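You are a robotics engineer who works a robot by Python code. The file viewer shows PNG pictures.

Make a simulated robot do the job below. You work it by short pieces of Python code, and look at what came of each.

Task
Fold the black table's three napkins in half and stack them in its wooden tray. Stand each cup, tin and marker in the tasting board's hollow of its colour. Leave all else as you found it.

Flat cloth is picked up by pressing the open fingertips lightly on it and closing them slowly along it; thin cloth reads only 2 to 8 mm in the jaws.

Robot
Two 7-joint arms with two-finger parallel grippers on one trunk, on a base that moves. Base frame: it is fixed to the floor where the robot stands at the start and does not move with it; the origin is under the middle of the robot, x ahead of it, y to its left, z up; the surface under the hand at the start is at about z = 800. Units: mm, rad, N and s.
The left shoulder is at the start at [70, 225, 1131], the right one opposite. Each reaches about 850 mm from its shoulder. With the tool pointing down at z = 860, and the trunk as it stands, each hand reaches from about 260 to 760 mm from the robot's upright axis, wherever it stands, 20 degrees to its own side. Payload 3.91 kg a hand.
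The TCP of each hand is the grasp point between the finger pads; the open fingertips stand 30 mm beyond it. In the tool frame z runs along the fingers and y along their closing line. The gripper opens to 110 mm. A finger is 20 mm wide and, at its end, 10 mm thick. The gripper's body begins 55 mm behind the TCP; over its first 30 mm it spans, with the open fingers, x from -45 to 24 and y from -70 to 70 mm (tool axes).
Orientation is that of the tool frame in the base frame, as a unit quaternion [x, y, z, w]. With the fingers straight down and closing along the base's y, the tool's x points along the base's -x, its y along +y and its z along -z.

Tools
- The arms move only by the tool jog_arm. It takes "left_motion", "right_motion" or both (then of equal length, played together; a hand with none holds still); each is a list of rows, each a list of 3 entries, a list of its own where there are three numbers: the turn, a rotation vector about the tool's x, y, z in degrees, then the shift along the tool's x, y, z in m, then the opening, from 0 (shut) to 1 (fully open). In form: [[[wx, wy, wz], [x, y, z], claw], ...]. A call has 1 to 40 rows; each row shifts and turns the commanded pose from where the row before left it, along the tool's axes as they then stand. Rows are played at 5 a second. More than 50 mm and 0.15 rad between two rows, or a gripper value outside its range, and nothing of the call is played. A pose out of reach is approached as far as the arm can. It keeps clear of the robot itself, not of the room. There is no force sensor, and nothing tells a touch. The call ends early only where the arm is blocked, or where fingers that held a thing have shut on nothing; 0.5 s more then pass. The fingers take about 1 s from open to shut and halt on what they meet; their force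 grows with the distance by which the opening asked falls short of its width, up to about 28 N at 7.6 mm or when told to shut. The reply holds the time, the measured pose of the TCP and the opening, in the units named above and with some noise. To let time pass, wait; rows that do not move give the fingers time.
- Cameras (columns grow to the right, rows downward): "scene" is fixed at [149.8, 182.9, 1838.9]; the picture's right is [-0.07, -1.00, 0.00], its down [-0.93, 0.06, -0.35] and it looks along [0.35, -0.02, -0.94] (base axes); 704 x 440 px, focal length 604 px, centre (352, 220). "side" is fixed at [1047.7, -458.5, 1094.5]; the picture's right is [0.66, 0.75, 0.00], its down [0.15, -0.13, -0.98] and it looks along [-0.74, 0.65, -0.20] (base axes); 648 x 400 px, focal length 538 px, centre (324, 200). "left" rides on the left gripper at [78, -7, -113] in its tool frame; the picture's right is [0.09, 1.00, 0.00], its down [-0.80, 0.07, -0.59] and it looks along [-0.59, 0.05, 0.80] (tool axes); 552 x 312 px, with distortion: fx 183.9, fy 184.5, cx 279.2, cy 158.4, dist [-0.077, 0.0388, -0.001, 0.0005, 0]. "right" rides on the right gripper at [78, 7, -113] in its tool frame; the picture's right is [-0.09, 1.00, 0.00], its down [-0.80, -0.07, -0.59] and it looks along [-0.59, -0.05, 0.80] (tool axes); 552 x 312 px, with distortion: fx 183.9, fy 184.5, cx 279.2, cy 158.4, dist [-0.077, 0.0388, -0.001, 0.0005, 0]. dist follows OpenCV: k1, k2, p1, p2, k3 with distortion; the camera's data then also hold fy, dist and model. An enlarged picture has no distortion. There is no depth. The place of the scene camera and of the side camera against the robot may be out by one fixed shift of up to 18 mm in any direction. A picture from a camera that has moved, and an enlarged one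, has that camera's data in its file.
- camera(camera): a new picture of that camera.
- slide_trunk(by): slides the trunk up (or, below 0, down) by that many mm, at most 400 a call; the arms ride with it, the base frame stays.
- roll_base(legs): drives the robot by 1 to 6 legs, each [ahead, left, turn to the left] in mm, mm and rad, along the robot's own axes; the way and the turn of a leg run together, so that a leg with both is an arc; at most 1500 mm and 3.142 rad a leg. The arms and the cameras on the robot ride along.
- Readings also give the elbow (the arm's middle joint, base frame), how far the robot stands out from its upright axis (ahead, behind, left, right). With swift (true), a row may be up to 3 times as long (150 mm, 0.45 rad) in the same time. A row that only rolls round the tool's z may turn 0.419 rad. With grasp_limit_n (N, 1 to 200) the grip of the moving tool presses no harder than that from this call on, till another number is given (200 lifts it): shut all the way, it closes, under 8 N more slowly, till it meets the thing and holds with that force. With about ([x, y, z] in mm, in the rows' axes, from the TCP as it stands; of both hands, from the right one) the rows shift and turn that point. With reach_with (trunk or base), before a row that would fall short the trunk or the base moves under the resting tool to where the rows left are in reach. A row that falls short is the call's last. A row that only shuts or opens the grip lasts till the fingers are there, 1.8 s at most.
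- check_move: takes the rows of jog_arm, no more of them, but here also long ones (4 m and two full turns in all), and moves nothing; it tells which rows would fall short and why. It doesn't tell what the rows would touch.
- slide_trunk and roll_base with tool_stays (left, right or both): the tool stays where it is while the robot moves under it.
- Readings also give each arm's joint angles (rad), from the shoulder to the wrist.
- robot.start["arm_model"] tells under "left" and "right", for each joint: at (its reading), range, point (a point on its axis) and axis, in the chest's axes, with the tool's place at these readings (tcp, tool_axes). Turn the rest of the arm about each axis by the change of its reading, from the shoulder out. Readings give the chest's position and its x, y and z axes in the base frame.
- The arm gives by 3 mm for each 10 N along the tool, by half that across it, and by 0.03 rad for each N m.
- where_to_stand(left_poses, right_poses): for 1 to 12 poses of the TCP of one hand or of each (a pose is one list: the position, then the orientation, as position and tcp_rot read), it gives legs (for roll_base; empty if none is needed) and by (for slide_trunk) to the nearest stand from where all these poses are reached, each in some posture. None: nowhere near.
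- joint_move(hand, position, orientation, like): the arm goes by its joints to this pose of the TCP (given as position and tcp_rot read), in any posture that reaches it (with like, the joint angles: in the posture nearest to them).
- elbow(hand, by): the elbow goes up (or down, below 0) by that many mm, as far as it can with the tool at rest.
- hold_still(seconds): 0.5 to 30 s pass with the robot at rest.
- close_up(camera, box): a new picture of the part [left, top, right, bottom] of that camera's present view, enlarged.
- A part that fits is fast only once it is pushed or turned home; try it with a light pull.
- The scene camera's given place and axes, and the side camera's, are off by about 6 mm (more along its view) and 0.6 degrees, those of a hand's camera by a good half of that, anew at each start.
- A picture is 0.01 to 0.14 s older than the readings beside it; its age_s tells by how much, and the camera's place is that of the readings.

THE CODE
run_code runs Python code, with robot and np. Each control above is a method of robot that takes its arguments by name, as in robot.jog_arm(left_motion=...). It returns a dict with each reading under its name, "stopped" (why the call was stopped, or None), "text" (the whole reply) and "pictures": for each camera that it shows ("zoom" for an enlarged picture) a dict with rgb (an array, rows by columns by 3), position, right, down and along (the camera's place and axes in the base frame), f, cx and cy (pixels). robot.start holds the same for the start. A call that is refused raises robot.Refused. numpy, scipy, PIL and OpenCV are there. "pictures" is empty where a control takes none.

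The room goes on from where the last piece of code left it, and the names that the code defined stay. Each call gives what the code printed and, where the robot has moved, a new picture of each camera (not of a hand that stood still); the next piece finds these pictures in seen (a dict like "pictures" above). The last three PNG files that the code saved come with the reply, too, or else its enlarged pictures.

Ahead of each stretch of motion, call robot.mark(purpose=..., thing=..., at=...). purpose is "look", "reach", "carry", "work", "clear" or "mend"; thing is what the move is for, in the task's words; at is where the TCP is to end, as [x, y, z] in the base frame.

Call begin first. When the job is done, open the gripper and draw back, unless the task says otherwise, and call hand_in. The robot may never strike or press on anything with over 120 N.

Request:
begin()

```text
The code runs in /workdir/runs/start0.
time: 0.0
left_position: [424.2, 454.1, 984.9]
left_tcp_rot: [0.0, 1.0, 0.0, 0.0]
left_gripper_width: 110.0
left_joint angles: [-0.211, 2.255, 0.058, 1.791, -1.199, 0.6, 2.004]
left_elbow: [130.0, 457.0, 1313.0]
right_position: [443.1, 18.4, 968.3]
right_tcp_rot: [0.0, 1.0, 0.0, 0.0]
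right_gripper_width: 110.0
right_joint angles: [2.548, -0.061, -2.375, 1.785, -0.527, 0.794, -2.84]
right_elbow: [249.0, -193.0, 1370.0]
trunk travel left (down, up): [-626.0, 314.0]
robot x, y, heading: [-4.2, 1.5, 0.002]
stands out: [490.0, 260.0, 530.0, 290.0]
chest position: [4.0, 2.3, 1130.5]
chest axes: [[1.0, 0.0, -0.0035], [0.0, 1.0, -0.0021], [0.0035, 0.0021, 1.0]]
at 0 s; pictures: scene, right, left, side
```

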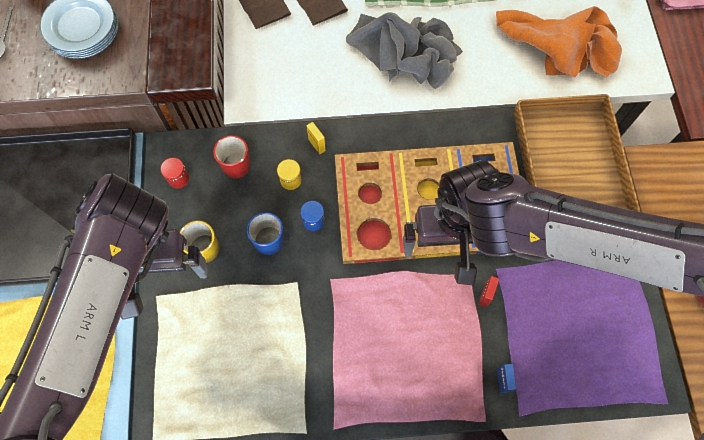

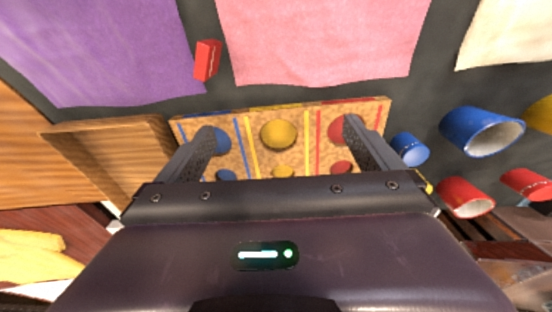

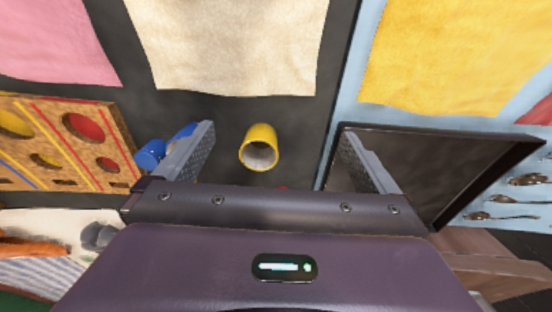

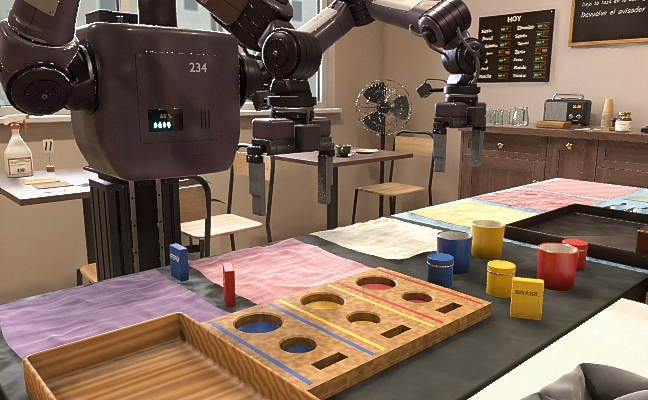

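```python
import numpy as np, cv2
from PIL import Image
print({k:v for k,v in robot.start.items() if k not in('pictures','text')})
for k,p in robot.start['pictures'].items(): print(k,{a:b for a,b in p.items() if a!='rgb'})
def cu(cam,box,name=None):
    r=robot.close_up(camera=cam,box=box)
    p=r['pictures']['zoom']
    if name: Image.fromarray(p['rgb']).save(name)
    return p
z1=cu('scene',[140,110,340,280],'a.png')
z2=cu('scene',[320,120,540,280],'b.png')
z3=cu('side',[400,190,620,340],'c.png')
for z in (z1,z2,z3): print(z['rgb'].shape,{a:b for a,b in z.items() if a!='rgb'})
```

```text
{'stopped': None, 'time': 0.0, 'left_position': [424.2, 454.1, 984.9], 'left_tcp_rot': [0.0, 1.0, 0.0, 0.0], 'left_gripper_width': 110.0, 'left_joint angles': [-0.211, 2.255, 0.058, 1.791, -1.199, 0.6, 2.004], 'left_elbow': [130.0, 457.0, 1313.0], 'right_position': [443.1, 18.4, 968.3], 'right_tcp_rot': [0.0, 1.0, 0.0, 0.0], 'right_gripper_width': 110.0, 'right_joint angles': [2.548, -0.061, -2.375, 1.785, -0.527, 0.794, -2.84], 'right_elbow': [249.0, -193.0, 1370.0], 'trunk travel left (down, up)': [-626.0, 314.0], 'robot x, y, heading': [-4.2, 1.5, 0.002], 'stands out': [490.0, 260.0, 530.0, 290.0], 'chest position': [4.0, 2.3, 1130.5], 'chest axes': [[1.0, 0.0, -0.0035], [0.0, 1.0, -0.0021], [0.0035, 0.0021, 1.0]], 'arm_model': {'left': {'at': [-0.21171, 2.25549, 0.0569, 1.79141, -1.19834, 0.60039, 2.00451], 'range': [[-1.15192, 2.96706], [-0.40143, 2.56563], [-2.56563, 2.56563], [0.03491, 2.51327], [-1.46608, 1.46608], [-2.00713, 2.00713], [-3.00197, 3.00197]], 'point': [[66.0, 152.7, 0.7], [66.0, 222.7, 0.9], [77.8, 292.3, 56.7], [125.0, 453.9, 183.7], [397.9, 410.7, 111.0], [416.1, 449.4, 49.4], [416.4, 449.6, -5.6]], 'axis': [[0.0, -1.0, -0.0021], [0.9784, 0.0004, -0.2067], [-0.1307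, -0.7733, -0.6204], [-0.1041, 0.633, -0.7671], [-0.3433, -0.7468, -0.5697], [-0.9073, 0.4204, -0.0044], [-0.0064, -0.0034, 1.0]], 'slides': [False, False, False, False, False, False, False], 'tcp': [417.3, 450.0, -140.6], 'tool_axes': [[-1.0, 0.0003, -0.0064], [0.0002, 1.0, 0.0034], [0.0064, 0.0034, -1.0]]}, 'right': {'at': [2.5487, -0.06039, -2.37487, 1.78617, -0.52639, 0.79378, -2.84035], 'range': [[-1.15192, 2.96706], [-0.40143, 2.56563], [-2.56563, 2.56563], [0.03491, 2.51327], [-1.46608, 1.46608], [-2.00713, 2.00713], [-3.00197, 3.00197]], 'point': [[66.0, -157.3, 0.1], [66.0, -227.3, 0.0], [116.0, -222.1, 74.7], [244.0, -195.9, 240.3], [383.7, -2.3, 83.3], [435.1, 13.8, 31.1], [435.4, 14.0, -23.9]], 'axis': [[0.0, -1.0, -0.0021], [0.8313, 0.0012, -0.5558], [0.5548, 0.0587, 0.8299], [-0.6009, 0.7181, 0.3509], [0.665, 0.2056, 0.718], [-0.2968, 0.9549, 0.0014], [0.0064, 0.0035, -1.0]], 'slides': [False, False, False, False, False, False, False], 'tcp': [436.3, 14.4, -158.9], 'tool_axes': [[-1.0, -0.0001, -0.0064], [-0.0001, 1.0, 0.0035], [0.0064, 0.0035, -1.0]]}}}
scene {'position': array([ 149.8,  182.9, 1838.9]), 'right': array([-0.067 , -0.9978,  0.    ]), 'down': array([-0.9329,  0.0627, -0.3548]), 'along': array([ 0.354 , -0.0238, -0.935 ]), 'f': 604.4, 'cx': 352.0, 'cy': 220.0, 'age_s': 0.071}
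right {'position': array([ 365. ,   25.5, 1080.4]), 'right': array([ 0.0873,  0.9962, -0.0014]), 'down': array([ 0.8015, -0.0694,  0.594 ]), 'along': array([ 0.5916, -0.053 , -0.8044]), 'f': 183.9, 'cx': 279.2, 'cy': 158.4, 'fy': 184.5, 'dist': array([-0.077 ,  0.0388, -0.001 ,  0.0005,  0.    ]), 'model': 'radial', 'age_s': 0.041}
left {'position': array([ 344.8,  447.5, 1097.9]), 'right': array([-0.0881,  0.9961, -0.0014]), 'down': array([0.8014, 0.0717, 0.5938]), 'along': array([ 0.5916,  0.0513, -0.8046]), 'f': 183.9, 'cx': 279.2, 'cy': 158.4, 'fy': 184.5, 'dist': array([-0.077 ,  0.0388, -0.001 ,  0.0005,  0.    ]), 'model': 'radial', 'age_s': 0.042}
side {'position': array([1047.7, -458.5, 1094.5]), 'right': array([0.6591, 0.7521, 0.    ]), 'down': array([ 0.15  , -0.1315, -0.9799]), 'along': array([-0.737 ,  0.6458, -0.1995]), 'f': 537.5, 'cx': 324.0, 'cy': 200.0, 'age_s': 0.115}
(440, 704, 3) {'position': array([ 149.8,  182.9, 1838.9]), 'right': array([-0.067 , -0.9978,  0.    ]), 'down': array([-0.9329,  0.0627, -0.3548]), 'along': array([ 0.354 , -0.0238, -0.935 ]), 'f': 1564.4, 'cx': 641.9, 'cy': 284.7, 'age_s': 0.071}
(440, 704, 3) {'position': array([ 149.8,  182.9, 1838.9]), 'right': array([-0.067 , -0.9978,  0.    ]), 'down': array([-0.9329,  0.0627, -0.3548]), 'along': array([ 0.354 , -0.0238, -0.935 ]), 'f': 1662.2, 'cx': 137.5, 'cy': 275.0, 'age_s': 0.071}
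(400, 648, 3) {'position': array([1047.7, -458.5, 1094.5]), 'right': array([0.6591, 0.7521, 0.    ]), 'down': array([ 0.15  , -0.1315, -0.9799]), 'along': array([-0.737 ,  0.6458, -0.1995]), 'f': 1433.3, 'cx': -172.0, 'cy': 26.7, 'age_s': 0.115}
at 0 s; pictures: a.png, b.png, c.png
```

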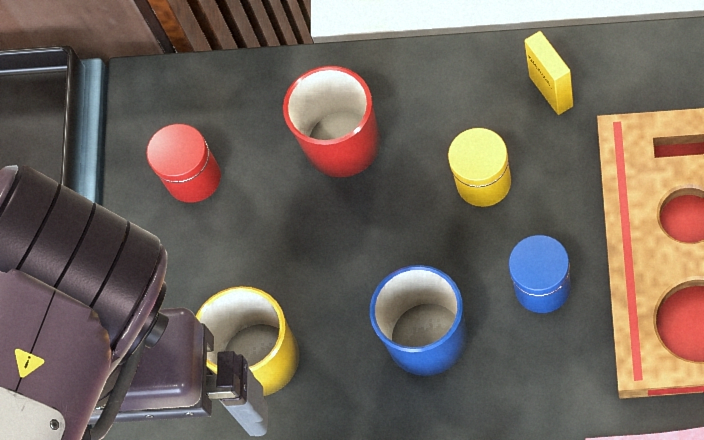

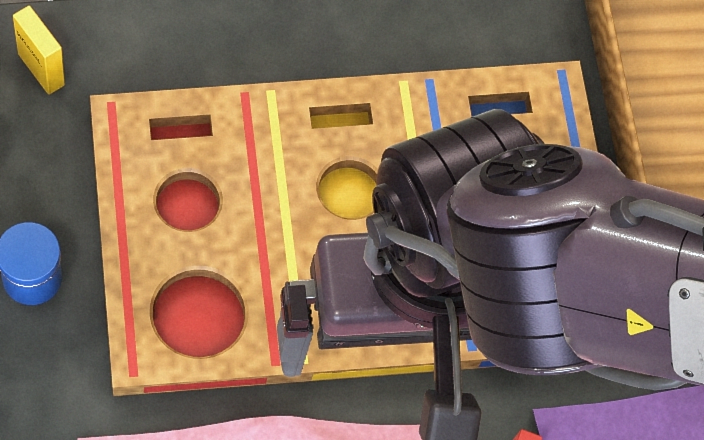

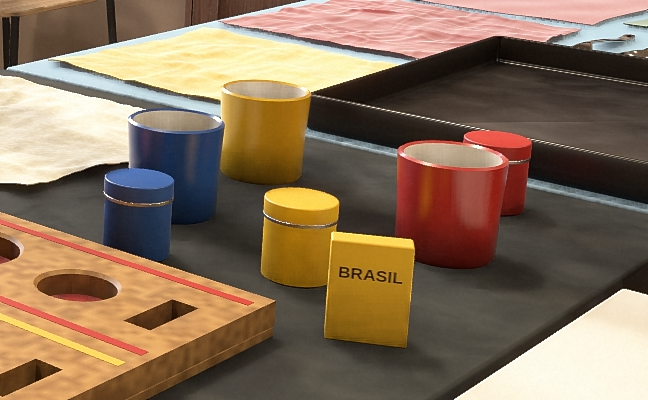

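```python
z4=cu('side',[190,250,500,400],'a.png')
z5=cu('side',[140,225,300,325],'b.png')
z6=cu('scene',[440,250,560,420],'c.png')
for z in (z4,z5,z6): print(z['rgb'].shape,z['f'],z['cx'],z['cy'])
```

```text
(400, 648, 3) 1123.5 280.1 -18.1
(400, 648, 3) 2150.0 740.0 -100.0
(440, 704, 3) 1564.4 -31.1 -77.6
at 0 s; pictures: a.png, b.png, c.png
```

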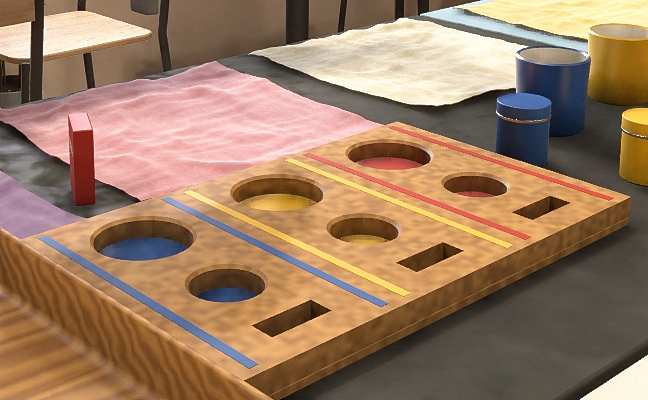

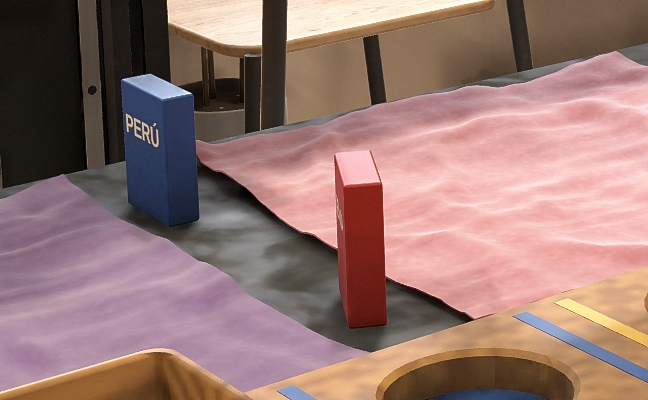

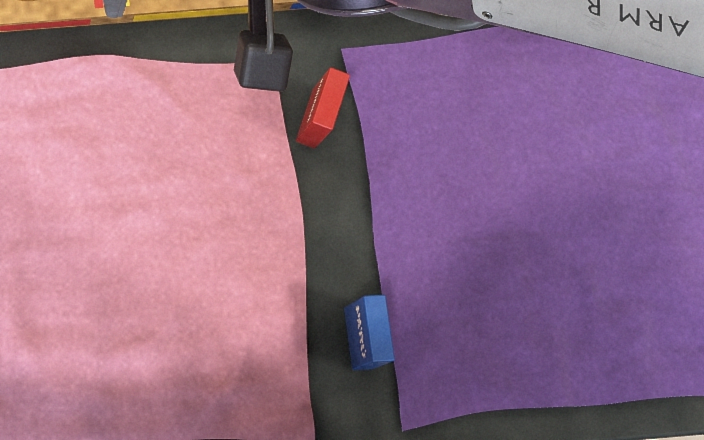

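```python
def ray(p,u,v):
    x=(u-p['cx'])/p['f']; y=(v-p['cy'])/p.get('fy',p['f'])
    if p.get('dist') is not None:
        q=cv2.undistortPoints(np.array([[[x,y]]],float),np.eye(3),np.array(p['dist']),None,None,None,(3,50,1e-9)) if False else cv2.undistortPointsIter(np.array([[[x,y]]],float),np.eye(3),np.array(p['dist']),None,None,(3,50,1e-9))
        x,y=q[0,0]
    d=np.array(p['along'])+x*np.array(p['right'])+y*np.array(p['down'])
    return np.array(p['position'],float),d/np.linalg.norm(d)
def onz(p,u,v,z):
    o,d=ray(p,u,v); return o+d*(z-o[2])/d[2]
def proj(p,P):
    P=np.atleast_2d(np.array(P,float))-p['position']
    X=np.stack([P@p['right'],P@p['down'],P@p['along']],1)
    x=X[:,0]/X[:,2]; y=X[:,1]/X[:,2]
    if p.get('dist') is not None:
        k1,k2,p1,p2,k3=p['dist']; r2=x*x+y*y; s=1+k1*r2+k2*r2*r2+k3*r2**3
        x,y=x*s+2*p1*x*y+p2*(r2+2*x*x), y*s+p1*(r2+2*y*y)+2*p2*x*y
    return np.stack([x*p['f']+p['cx'],y*p.get('fy',p['f'])+p['cy']],1)
def tri(*obs):
    A=np.zeros((3,3));b=np.zeros(3);R=[]
    for p,u,v in obs:
        o,d=ray(p,u,v);M=np.eye(3)-np.outer(d,d);A+=M;b+=M@o;R.append((o,M))
    X=np.linalg.solve(A,b)
    return X.round(1),[round(float(np.linalg.norm(M@(X-o))),1) for o,M in R]
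np.set_printoptions(suppress=True,precision=2,linewidth=160)
r1=cu('right',[160,80,410,190],'a.png')
r2=cu('right',[370,80,552,230],'b.png')
l1=cu('left',[0,70,290,200],'c.png')
for z in (r1,r2,l1): print(z['rgb'].shape,{a:b for a,b in z.items() if a!='rgb'})
```

```text
(315, 552, 3) {'position': array([ 365. ,   25.5, 1080.4]), 'right': array([ 0.09,  1.  , -0.  ]), 'down': array([ 0.8 , -0.07,  0.59]), 'along': array([ 0.59, -0.05, -0.8 ]), 'f': 392.6, 'cx': 263.1, 'cy': 208.5, 'age_s': 0.041}
(315, 552, 3) {'position': array([ 365. ,   25.5, 1080.4]), 'right': array([ 0.09,  1.  , -0.  ]), 'down': array([ 0.8 , -0.07,  0.59]), 'along': array([ 0.59, -0.05, -0.8 ]), 'f': 373.2, 'cx': -90.4, 'cy': 163.7, 'age_s': 0.041}
(315, 552, 3) {'position': array([ 344.8,  447.5, 1097.9]), 'right': array([-0.09,  1.  , -0.  ]), 'down': array([0.8 , 0.07, 0.59]), 'along': array([ 0.59,  0.05, -0.8 ]), 'f': 356.7, 'cx': 530.8, 'cy': 203.9, 'age_s': 0.042}
at 0 s; pictures: a.png, b.png, c.png
```

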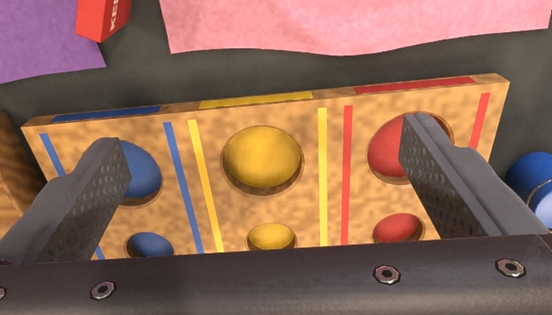

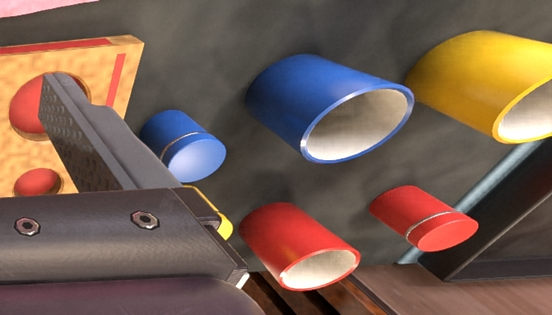

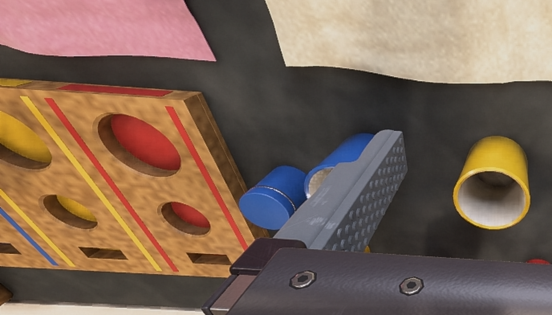

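```python
def mosaic(cam,box,S=5,base=None):
    base=base or robot.camera(camera=cam)['pictures'][cam]
    H,W=base['rgb'].shape[:2]
    f=base['f']*S
    l,t,r,b=box
    tw,th=W/S,H/S
    out=np.zeros((int((b-t)*S),int((r-l)*S),3),np.uint8)
    cx=(base['cx']-l)*S; cy=(base['cy']-t)*S
    nx=int(np.ceil((r-l)/(tw*0.9))); ny=int(np.ceil((b-t)/(th*0.9)))
    xs=np.linspace(l,r-tw,nx) if r-l>tw else [l]
    ys=np.linspace(t,b-th,ny) if b-t>th else [t]
    for y in ys:
        for x in xs:
            x=min(max(x,0),W-tw); y=min(max(y,0),H-th)
            z=cu(cam,[float(x),float(y),float(x+tw),float(y+th)])
            s=f/z['f']
            M=np.array([[s,0,cx-s*z['cx']],[0,s,cy-s*z['cy']]])
            w=cv2.warpAffine(z['rgb'],M,out.shape[1::-1],flags=cv2.INTER_LINEAR)
            m=cv2.warpAffine(np.full(z['rgb'].shape[:2],255,np.uint8),M,out.shape[1::-1],flags=cv2.INTER_LINEAR)==255
            out[m]=w[m]
    p={k:z[k] for k in('position','right','down','along')}; p.update(f=f,cx=cx,cy=cy,rgb=out)
    return p
def show(p,name,box=None,s=1,pts=None,lines=None,step=50):
    im=p['rgb'] if isinstance(p,dict) else p
    H,W=im.shape[:2]
    l,t,r,b=box or (0,0,W,H)
    c=cv2.resize(np.ascontiguousarray(im[t:b,l:r]),None,fx=s,fy=s,interpolation=cv2.INTER_CUBIC)
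    T=lambda u,v:(int(round(((u-l+.5)*s-.5)*16)),int(round(((v-t+.5)*s-.5)*16)))
    if step:
      for u in range((l//step+1)*step,r,step):
        x=int((u-l+.5)*s); cv2.line(c,(x,0),(x,8),(0,255,0),1); cv2.putText(c,str(u),(x-12,20),0,.35,(0,255,0),1)
      for v in range((t//step+1)*step,b,step):
        y=int((v-t+.5)*s); cv2.line(c,(0,y),(8,y),(0,255,0),1); cv2.putText(c,str(v),(10,y+4),0,.35,(0,255,0),1)
    if pts is not None:
        for u,v in pts: cv2.circle(c,T(u,v),24,(0,255,0),-1,cv2.LINE_AA,4)
    for L in (lines or []):
        q=np.array([T(u,v) for u,v in L],np.int32); cv2.polylines(c,[q],False,(0,255,0),1,cv2.LINE_AA,4)
    Image.fromarray(c).save(name)
SC=mosaic('scene',[120,80,704,440],4)
SD=mosaic('side',[0,190,648,400],4)
print(SC['rgb'].shape,SD['rgb'].shape)
show(SC,'a.png',(800,0,2200,800))
show(SD,'b.png',(700,200,2100,840))
```

```text
(1440, 2336, 3) (840, 2592, 3)
at 0 s; pictures: a.png, b.png
```

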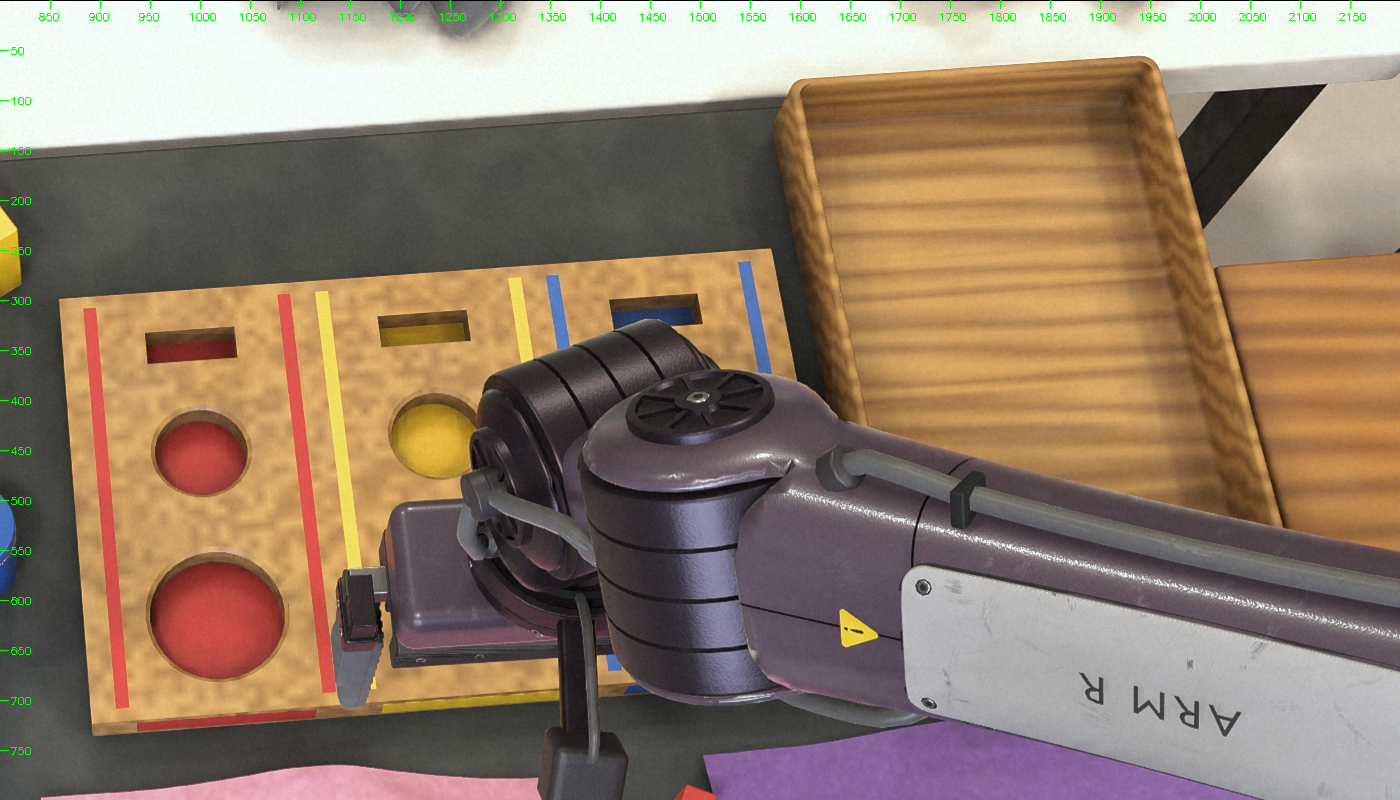

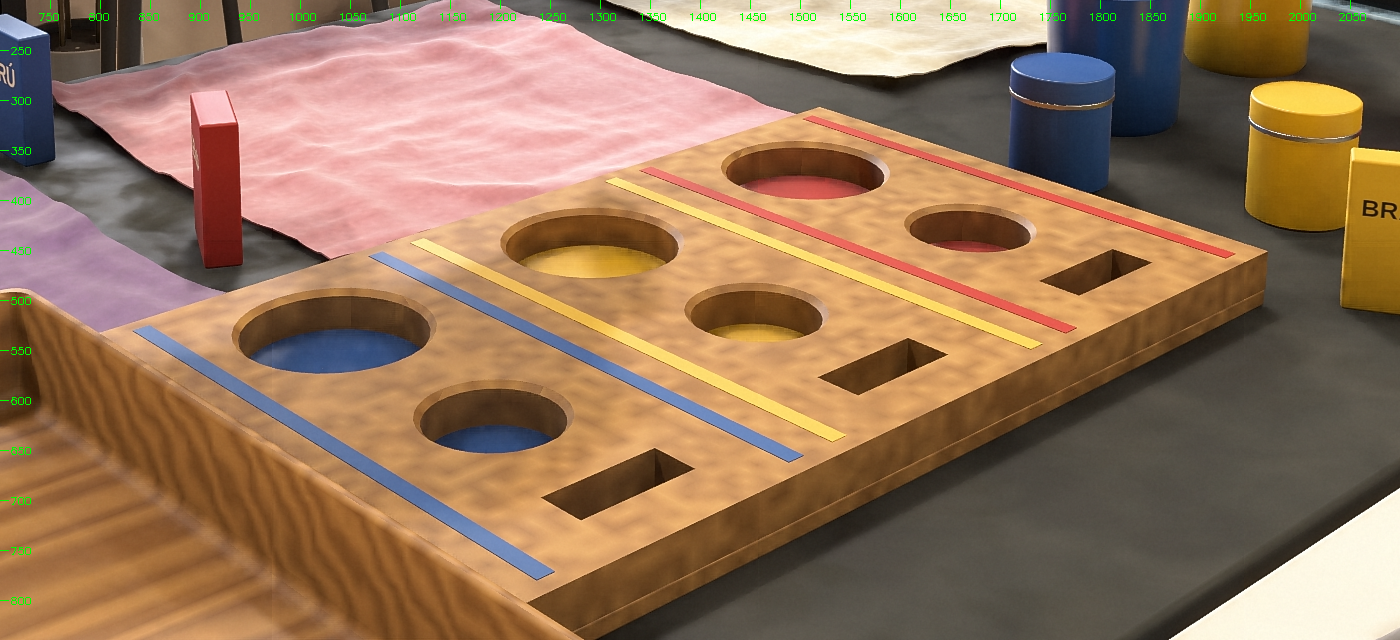

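```python
RC=mosaic('right',[20,0,552,230],4)
LC=mosaic('left',[0,0,360,200],4)
show(RC,'a.png',(500,100,1900,800))
show(LC,'b.png',(0,100,1400,800))
show(SC,'c.png',(100,120,1000,800),s=1.5)
```

```text
at 0 s; pictures: a.png, b.png, c.png
```

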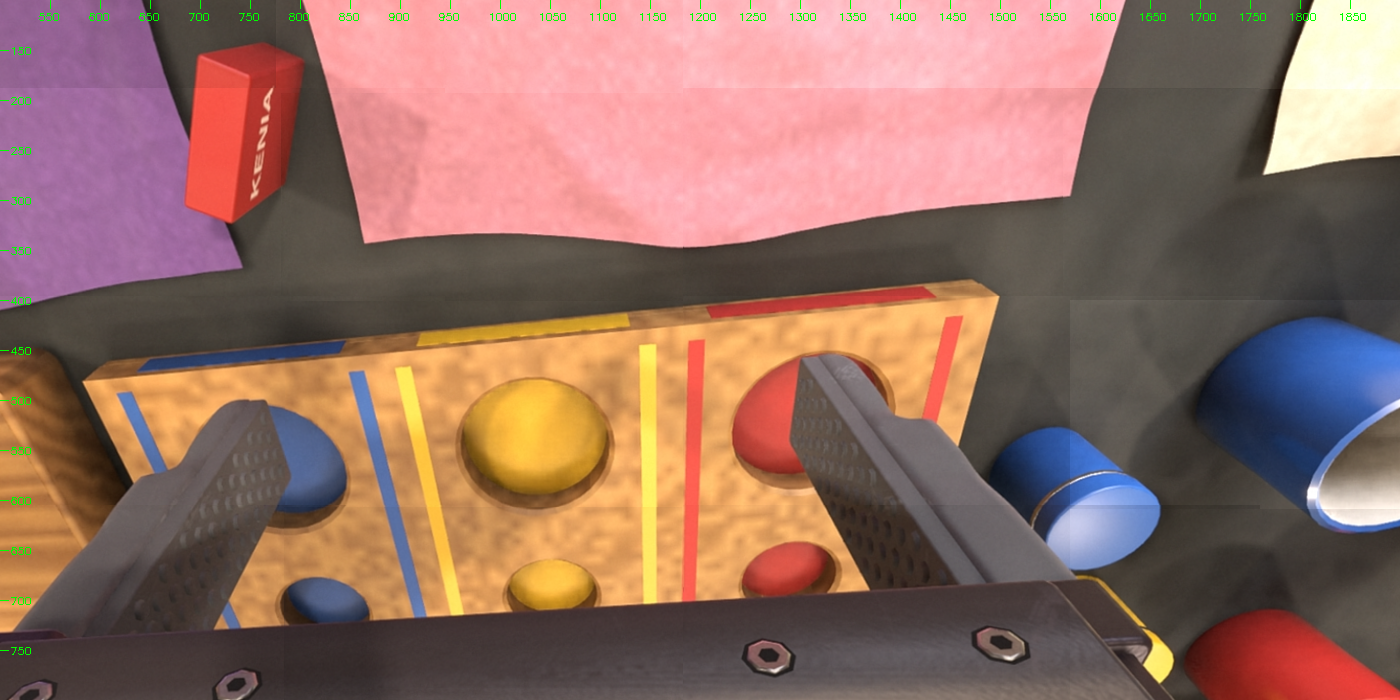

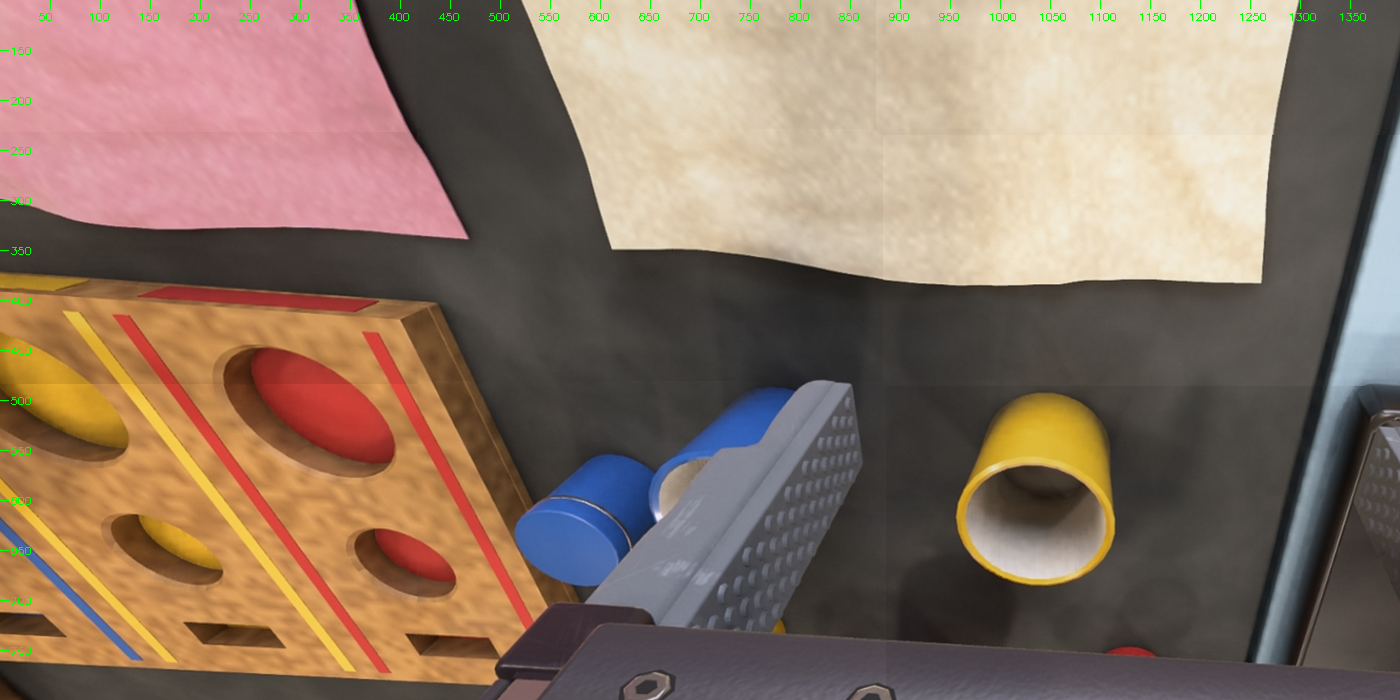

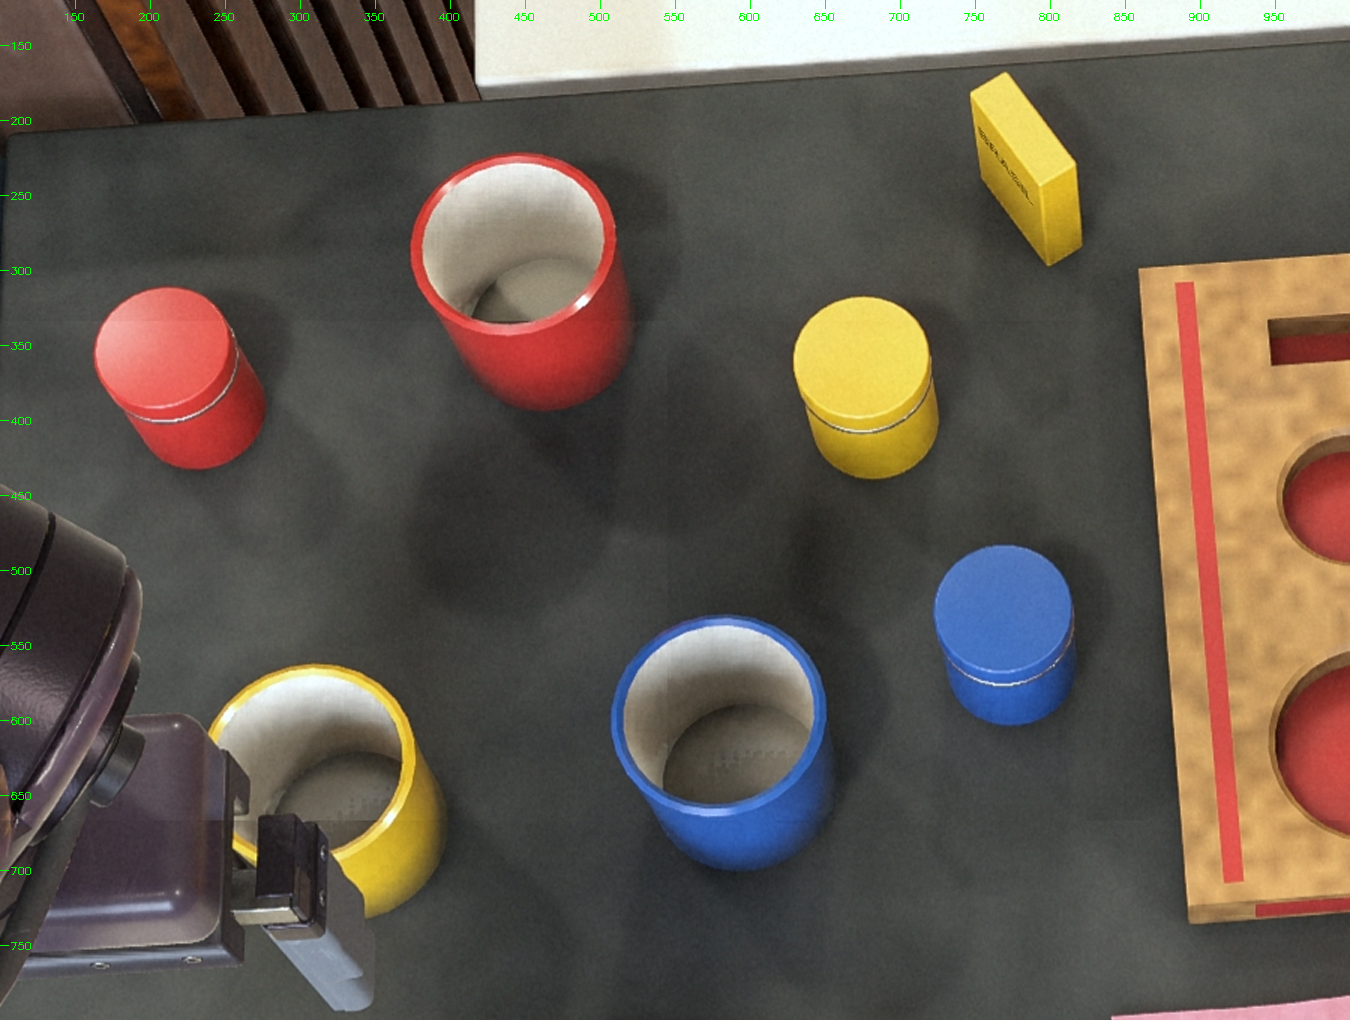

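```python
from scipy.optimize import least_squares
from scipy.spatial.transform import Rotation as Rot
OBS={'SC':dict(bFL=(859,299),bFR=(1571,249),bNL=(892,724),bNLb=(893,735),r1f=(890,309),r1n=(922.5,708),r2f=(1084,295),r2n=(1129,692),y1f=(1122,292),y2f=(1315,278),b1f=(1352,276),b2f=(1544,262),
 rsFL=(945,333),rsFR=(1035,327),rsNR=(1037,357),rsNL=(947,364),ysFL=(1178,317),ysFR=(1267,310),ysNR=(1271,340),ysNL=(1181,347),bsFL=(1410,300),bsFR=(1498,294),bsNR=(1503,324),pkFL=(840,797),puFL=(1503,755)),
'SD':dict(bFL=(1967,452),bNL=(1520,308),r1f=(1928,456),r1n=(1510,318),r2f=(1769,530),r2n=(1347,370),y1f=(1734,546),y1n=(1313,380),y2f=(1538,638),y2n=(1118,441),b1f=(1495,659),b1n=(1077,455),b2f=(1245,776),b2n=(841,529),
 rsFL=(1851,462),rsNL=(1813,450),rsNR=(1741,481),rsFR=(1779,495),ysFL=(1648,554),ysNL=(1609,538),ysNR=(1519,577),ysFR=(1558,594),bsFL=(1395,668),bsNL=(1355,649),bsNR=(1241,698),bsFR=(1281,719)),
'RC':dict(bNL=(1499,396),bNLb=(1474,380),r1n=(1454,417),r2n=(1196,440),y1n=(1147,445),y2n=(903,467),b1n=(857,472),b2n=(625,493),pkFL=(1570,295),puFL=(742,367),crFR=(1764,274)),
'LC':dict(bNL=(402,420),bNLb=(435,403),r1n=(370,433),r2n=(121,416),y1n=(71,412),r2f=(383,772),y1f=(347,770),y2f=(168,761),b1f=(135,759),rsNL=(489,738),rsNR=(406,734),rsFR=(423,755),ysNL=(266,726),ysNR=(184,722),ysFR=(203,743),ysFL=(286,747),pkFL=(469,339),crFR=(612,349))}
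CAM=dict(SC=SC,SD=SD,RC=RC,LC=LC)
names=sorted({n for o in OBS.values() for n in o})
for n in names:
    ob=[(CAM[c],*OBS[c][n]) for c in OBS if n in OBS[c]]
    if len(ob)>1: print(n,[c for c in OBS if n in OBS[c]],tri(*ob))
show(SC,'a.png',(100,720,2300,1440),s=0.7,step=100)
SD2=mosaic('side',[230,90,510,250],5)
show(SD2,'b.png')
show(LC,'c.png',(700,400,1440,800),s=2)
```

```text
b1f ['SC', 'SD', 'LC'] (array([675.2, -56.4, 813.3]), [6.3, 3.8, 8.2])
b1n ['SD', 'RC'] (array([478.7, -57.5, 808.8]), [1.5, 1.5])
b2f ['SC', 'SD'] (array([ 672.5, -147.2,  808.5]), [0.4, 0.4])
b2n ['SD', 'RC'] (array([ 479.9, -150.7,  809.8]), [0.0, 0.0])
bFL ['SC', 'SD'] (array([674.3, 179.7, 806.5]), [1.4, 1.4])
bNL ['SC', 'SD', 'RC', 'LC'] (array([467.5, 178.3, 812.4]), [5.2, 6.7, 6.2, 7.0])
bNLb ['SC', 'RC', 'LC'] (array([465.7, 179.7, 801.9]), [5.8, 1.0, 5.1])
bsFL ['SC', 'SD'] (array([656.9, -80.5, 808.2]), [0.4, 0.4])
bsFR ['SC', 'SD'] (array([ 657.2, -122.5,  808.5]), [0.7, 0.7])
bsNR ['SC', 'SD'] (array([ 641.4, -122.7,  808.1]), [0.5, 0.5])
crFR ['RC', 'LC'] (array([437.7, 264.1, 810.3]), [2.2, 2.2])
pkFL ['SC', 'RC', 'LC'] (array([438.4, 204.8, 802.6]), [5.5, 1.1, 5.1])
puFL ['SC', 'RC'] (array([439.1, -96.9, 787.2]), [2.4, 2.4])
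r1f ['SC', 'SD'] (array([667.9, 165.3, 806.9]), [1.3, 1.3])
r1n ['SC', 'SD', 'RC', 'LC'] (array([474. , 164.2, 812.8]), [5.4, 6.4, 5.9, 7.0])
r2f ['SC', 'SD', 'LC'] (array([673.2,  71.7, 812.9]), [5.7, 5.1, 9.0])
r2n ['SC', 'SD', 'RC', 'LC'] (array([475.6,  71.4, 812.2]), [5.5, 5.2, 4.5, 7.4])
rsFL ['SC', 'SD'] (array([653.7, 140.2, 807. ]), [1.1, 1.1])
rsFR ['SC', 'SD', 'LC'] (array([658.6,  97.2, 811.9]), [5.6, 4.9, 9.2])
rsNL ['SC', 'SD', 'LC'] (array([642. , 139.1, 811.7]), [5.6, 5.4, 9.2])
rsNR ['SC', 'SD', 'LC'] (array([642.9,  96.9, 812.1]), [5.8, 4.7, 8.9])
y1f ['SC', 'SD', 'LC'] (array([673.4,  53.4, 813.1]), [5.7, 5.0, 8.7])
y1n ['SD', 'RC', 'LC'] (array([478.4,  52.5, 812.9]), [4.9, 5.2, 5.1])
y2f ['SC', 'SD', 'LC'] (array([674.9, -38.7, 813.6]), [6.1, 3.9, 8.1])
y2n ['SD', 'RC'] (array([478. , -39.2, 808.9]), [1.8, 1.8])
ysFL ['SC', 'SD', 'LC'] (array([659.1,  28.6, 812.5]), [5.8, 4.1, 8.3])
ysFR ['SC', 'SD', 'LC'] (array([660. , -13.6, 812.8]), [5.9, 3.7, 8.0])
ysNL ['SC', 'SD', 'LC'] (array([643.5,  28.4, 812.7]), [6.1, 4.2, 8.3])
ysNR ['SC', 'SD', 'LC'] (array([644.6, -13.7, 812.7]), [6.2, 3.7, 8.2])
at 0 s; pictures: a.png, b.png, c.png
```

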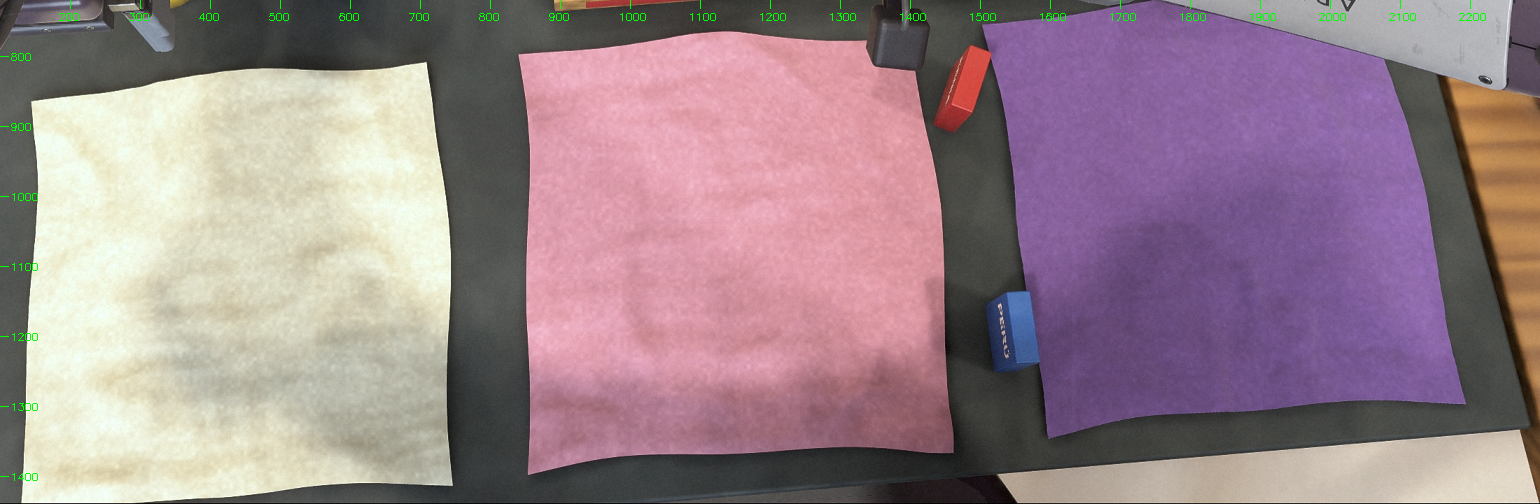

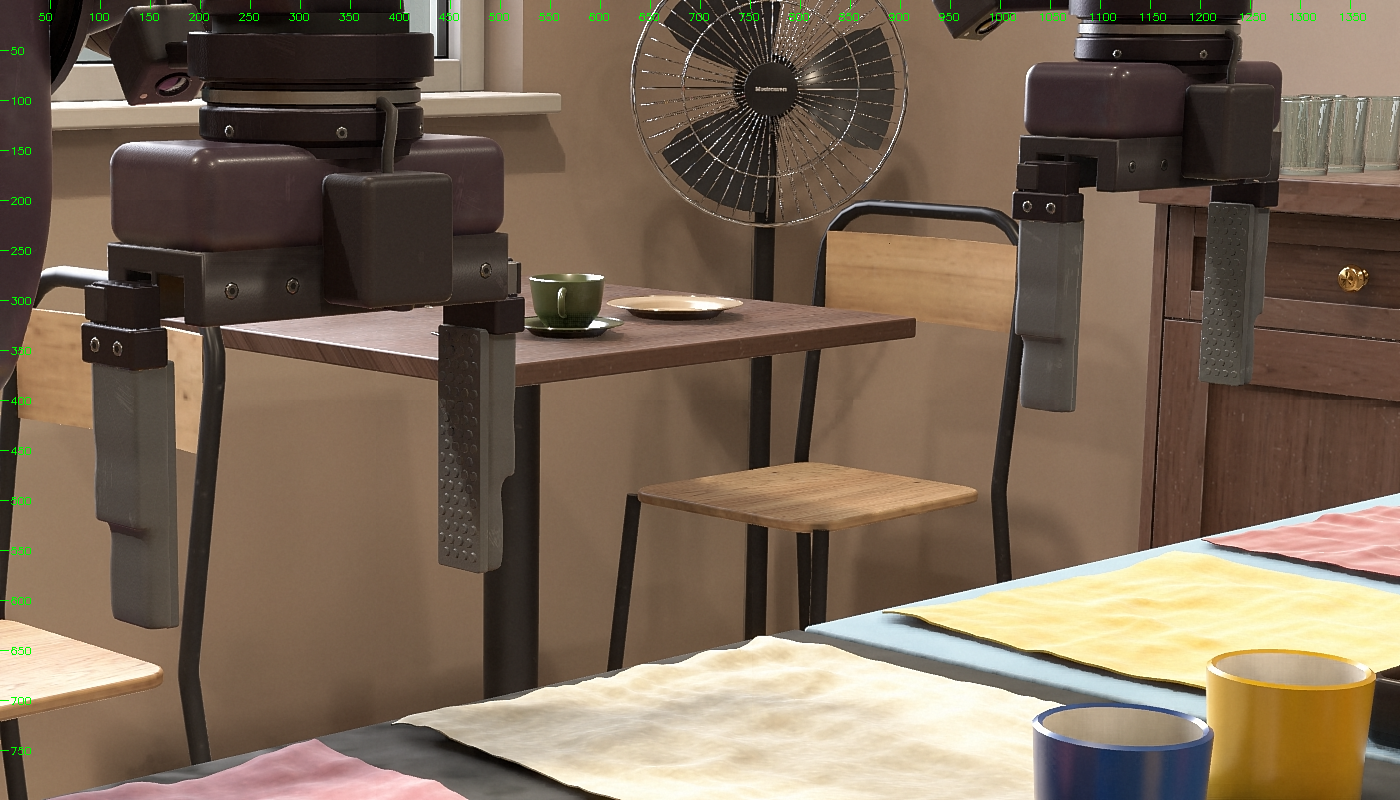

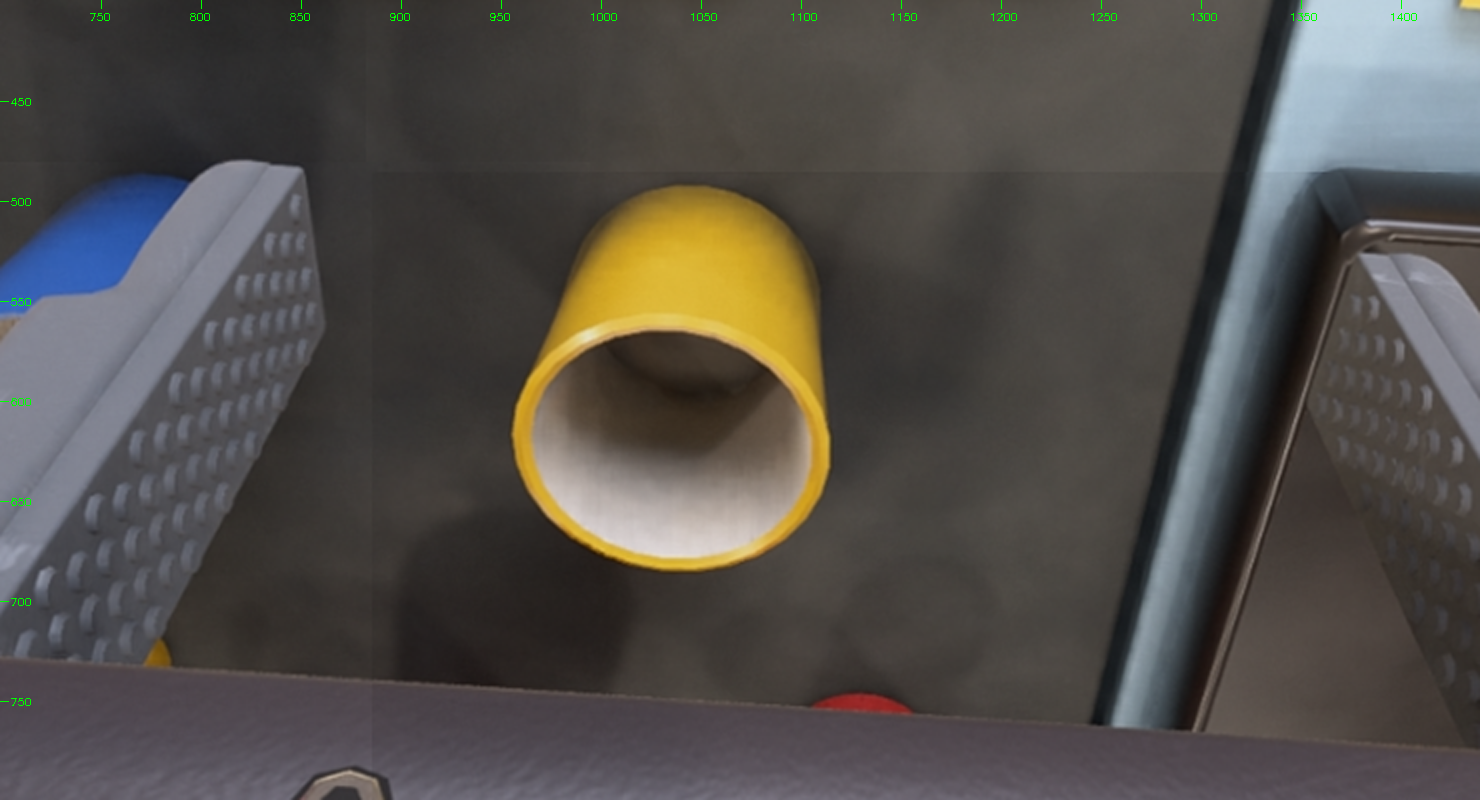

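```python
rs=[robot.camera(camera='left') for i in range(8)]
print(rs[0]['text'])
for r in rs: print(r.get('left_position'),r.get('left_tcp_rot'),r.get('right_position'),r.get('right_tcp_rot'),r['pictures']['left']['position'],np.round(r['pictures']['left']['along'],4).tolist())
print(LC['position'],RC['position'])
show(RC,'a.png',(650,400,1450,700),s=2)
show(SD2,'b.png',(50,450,600,680),s=2.5)
show(SD2,'c.png',(950,280,1350,450),s=3)
```

```text
taken
None None None None [ 344.8  447.5 1097.9] [0.5916, 0.0513, -0.8046]
None None None None [ 344.8  447.5 1097.9] [0.5916, 0.0513, -0.8046]
None None None None [ 344.8  447.5 1097.9] [0.5916, 0.0513, -0.8046]
None None None None [ 344.8  447.5 1097.9] [0.5916, 0.0513, -0.8046]
None None None None [ 344.8  447.5 1097.9] [0.5916, 0.0513, -0.8046]
None None None None [ 344.8  447.5 1097.9] [0.5916, 0.0513, -0.8046]
None None None None [ 344.8  447.5 1097.9] [0.5916, 0.0513, -0.8046]
None None None None [ 344.8  447.5 1097.9] [0.5916, 0.0513, -0.8046]
[ 344.8  447.5 1097.9] [ 365.    25.5 1080.4]
at 0 s; pictures: a.png, b.png, c.png
```

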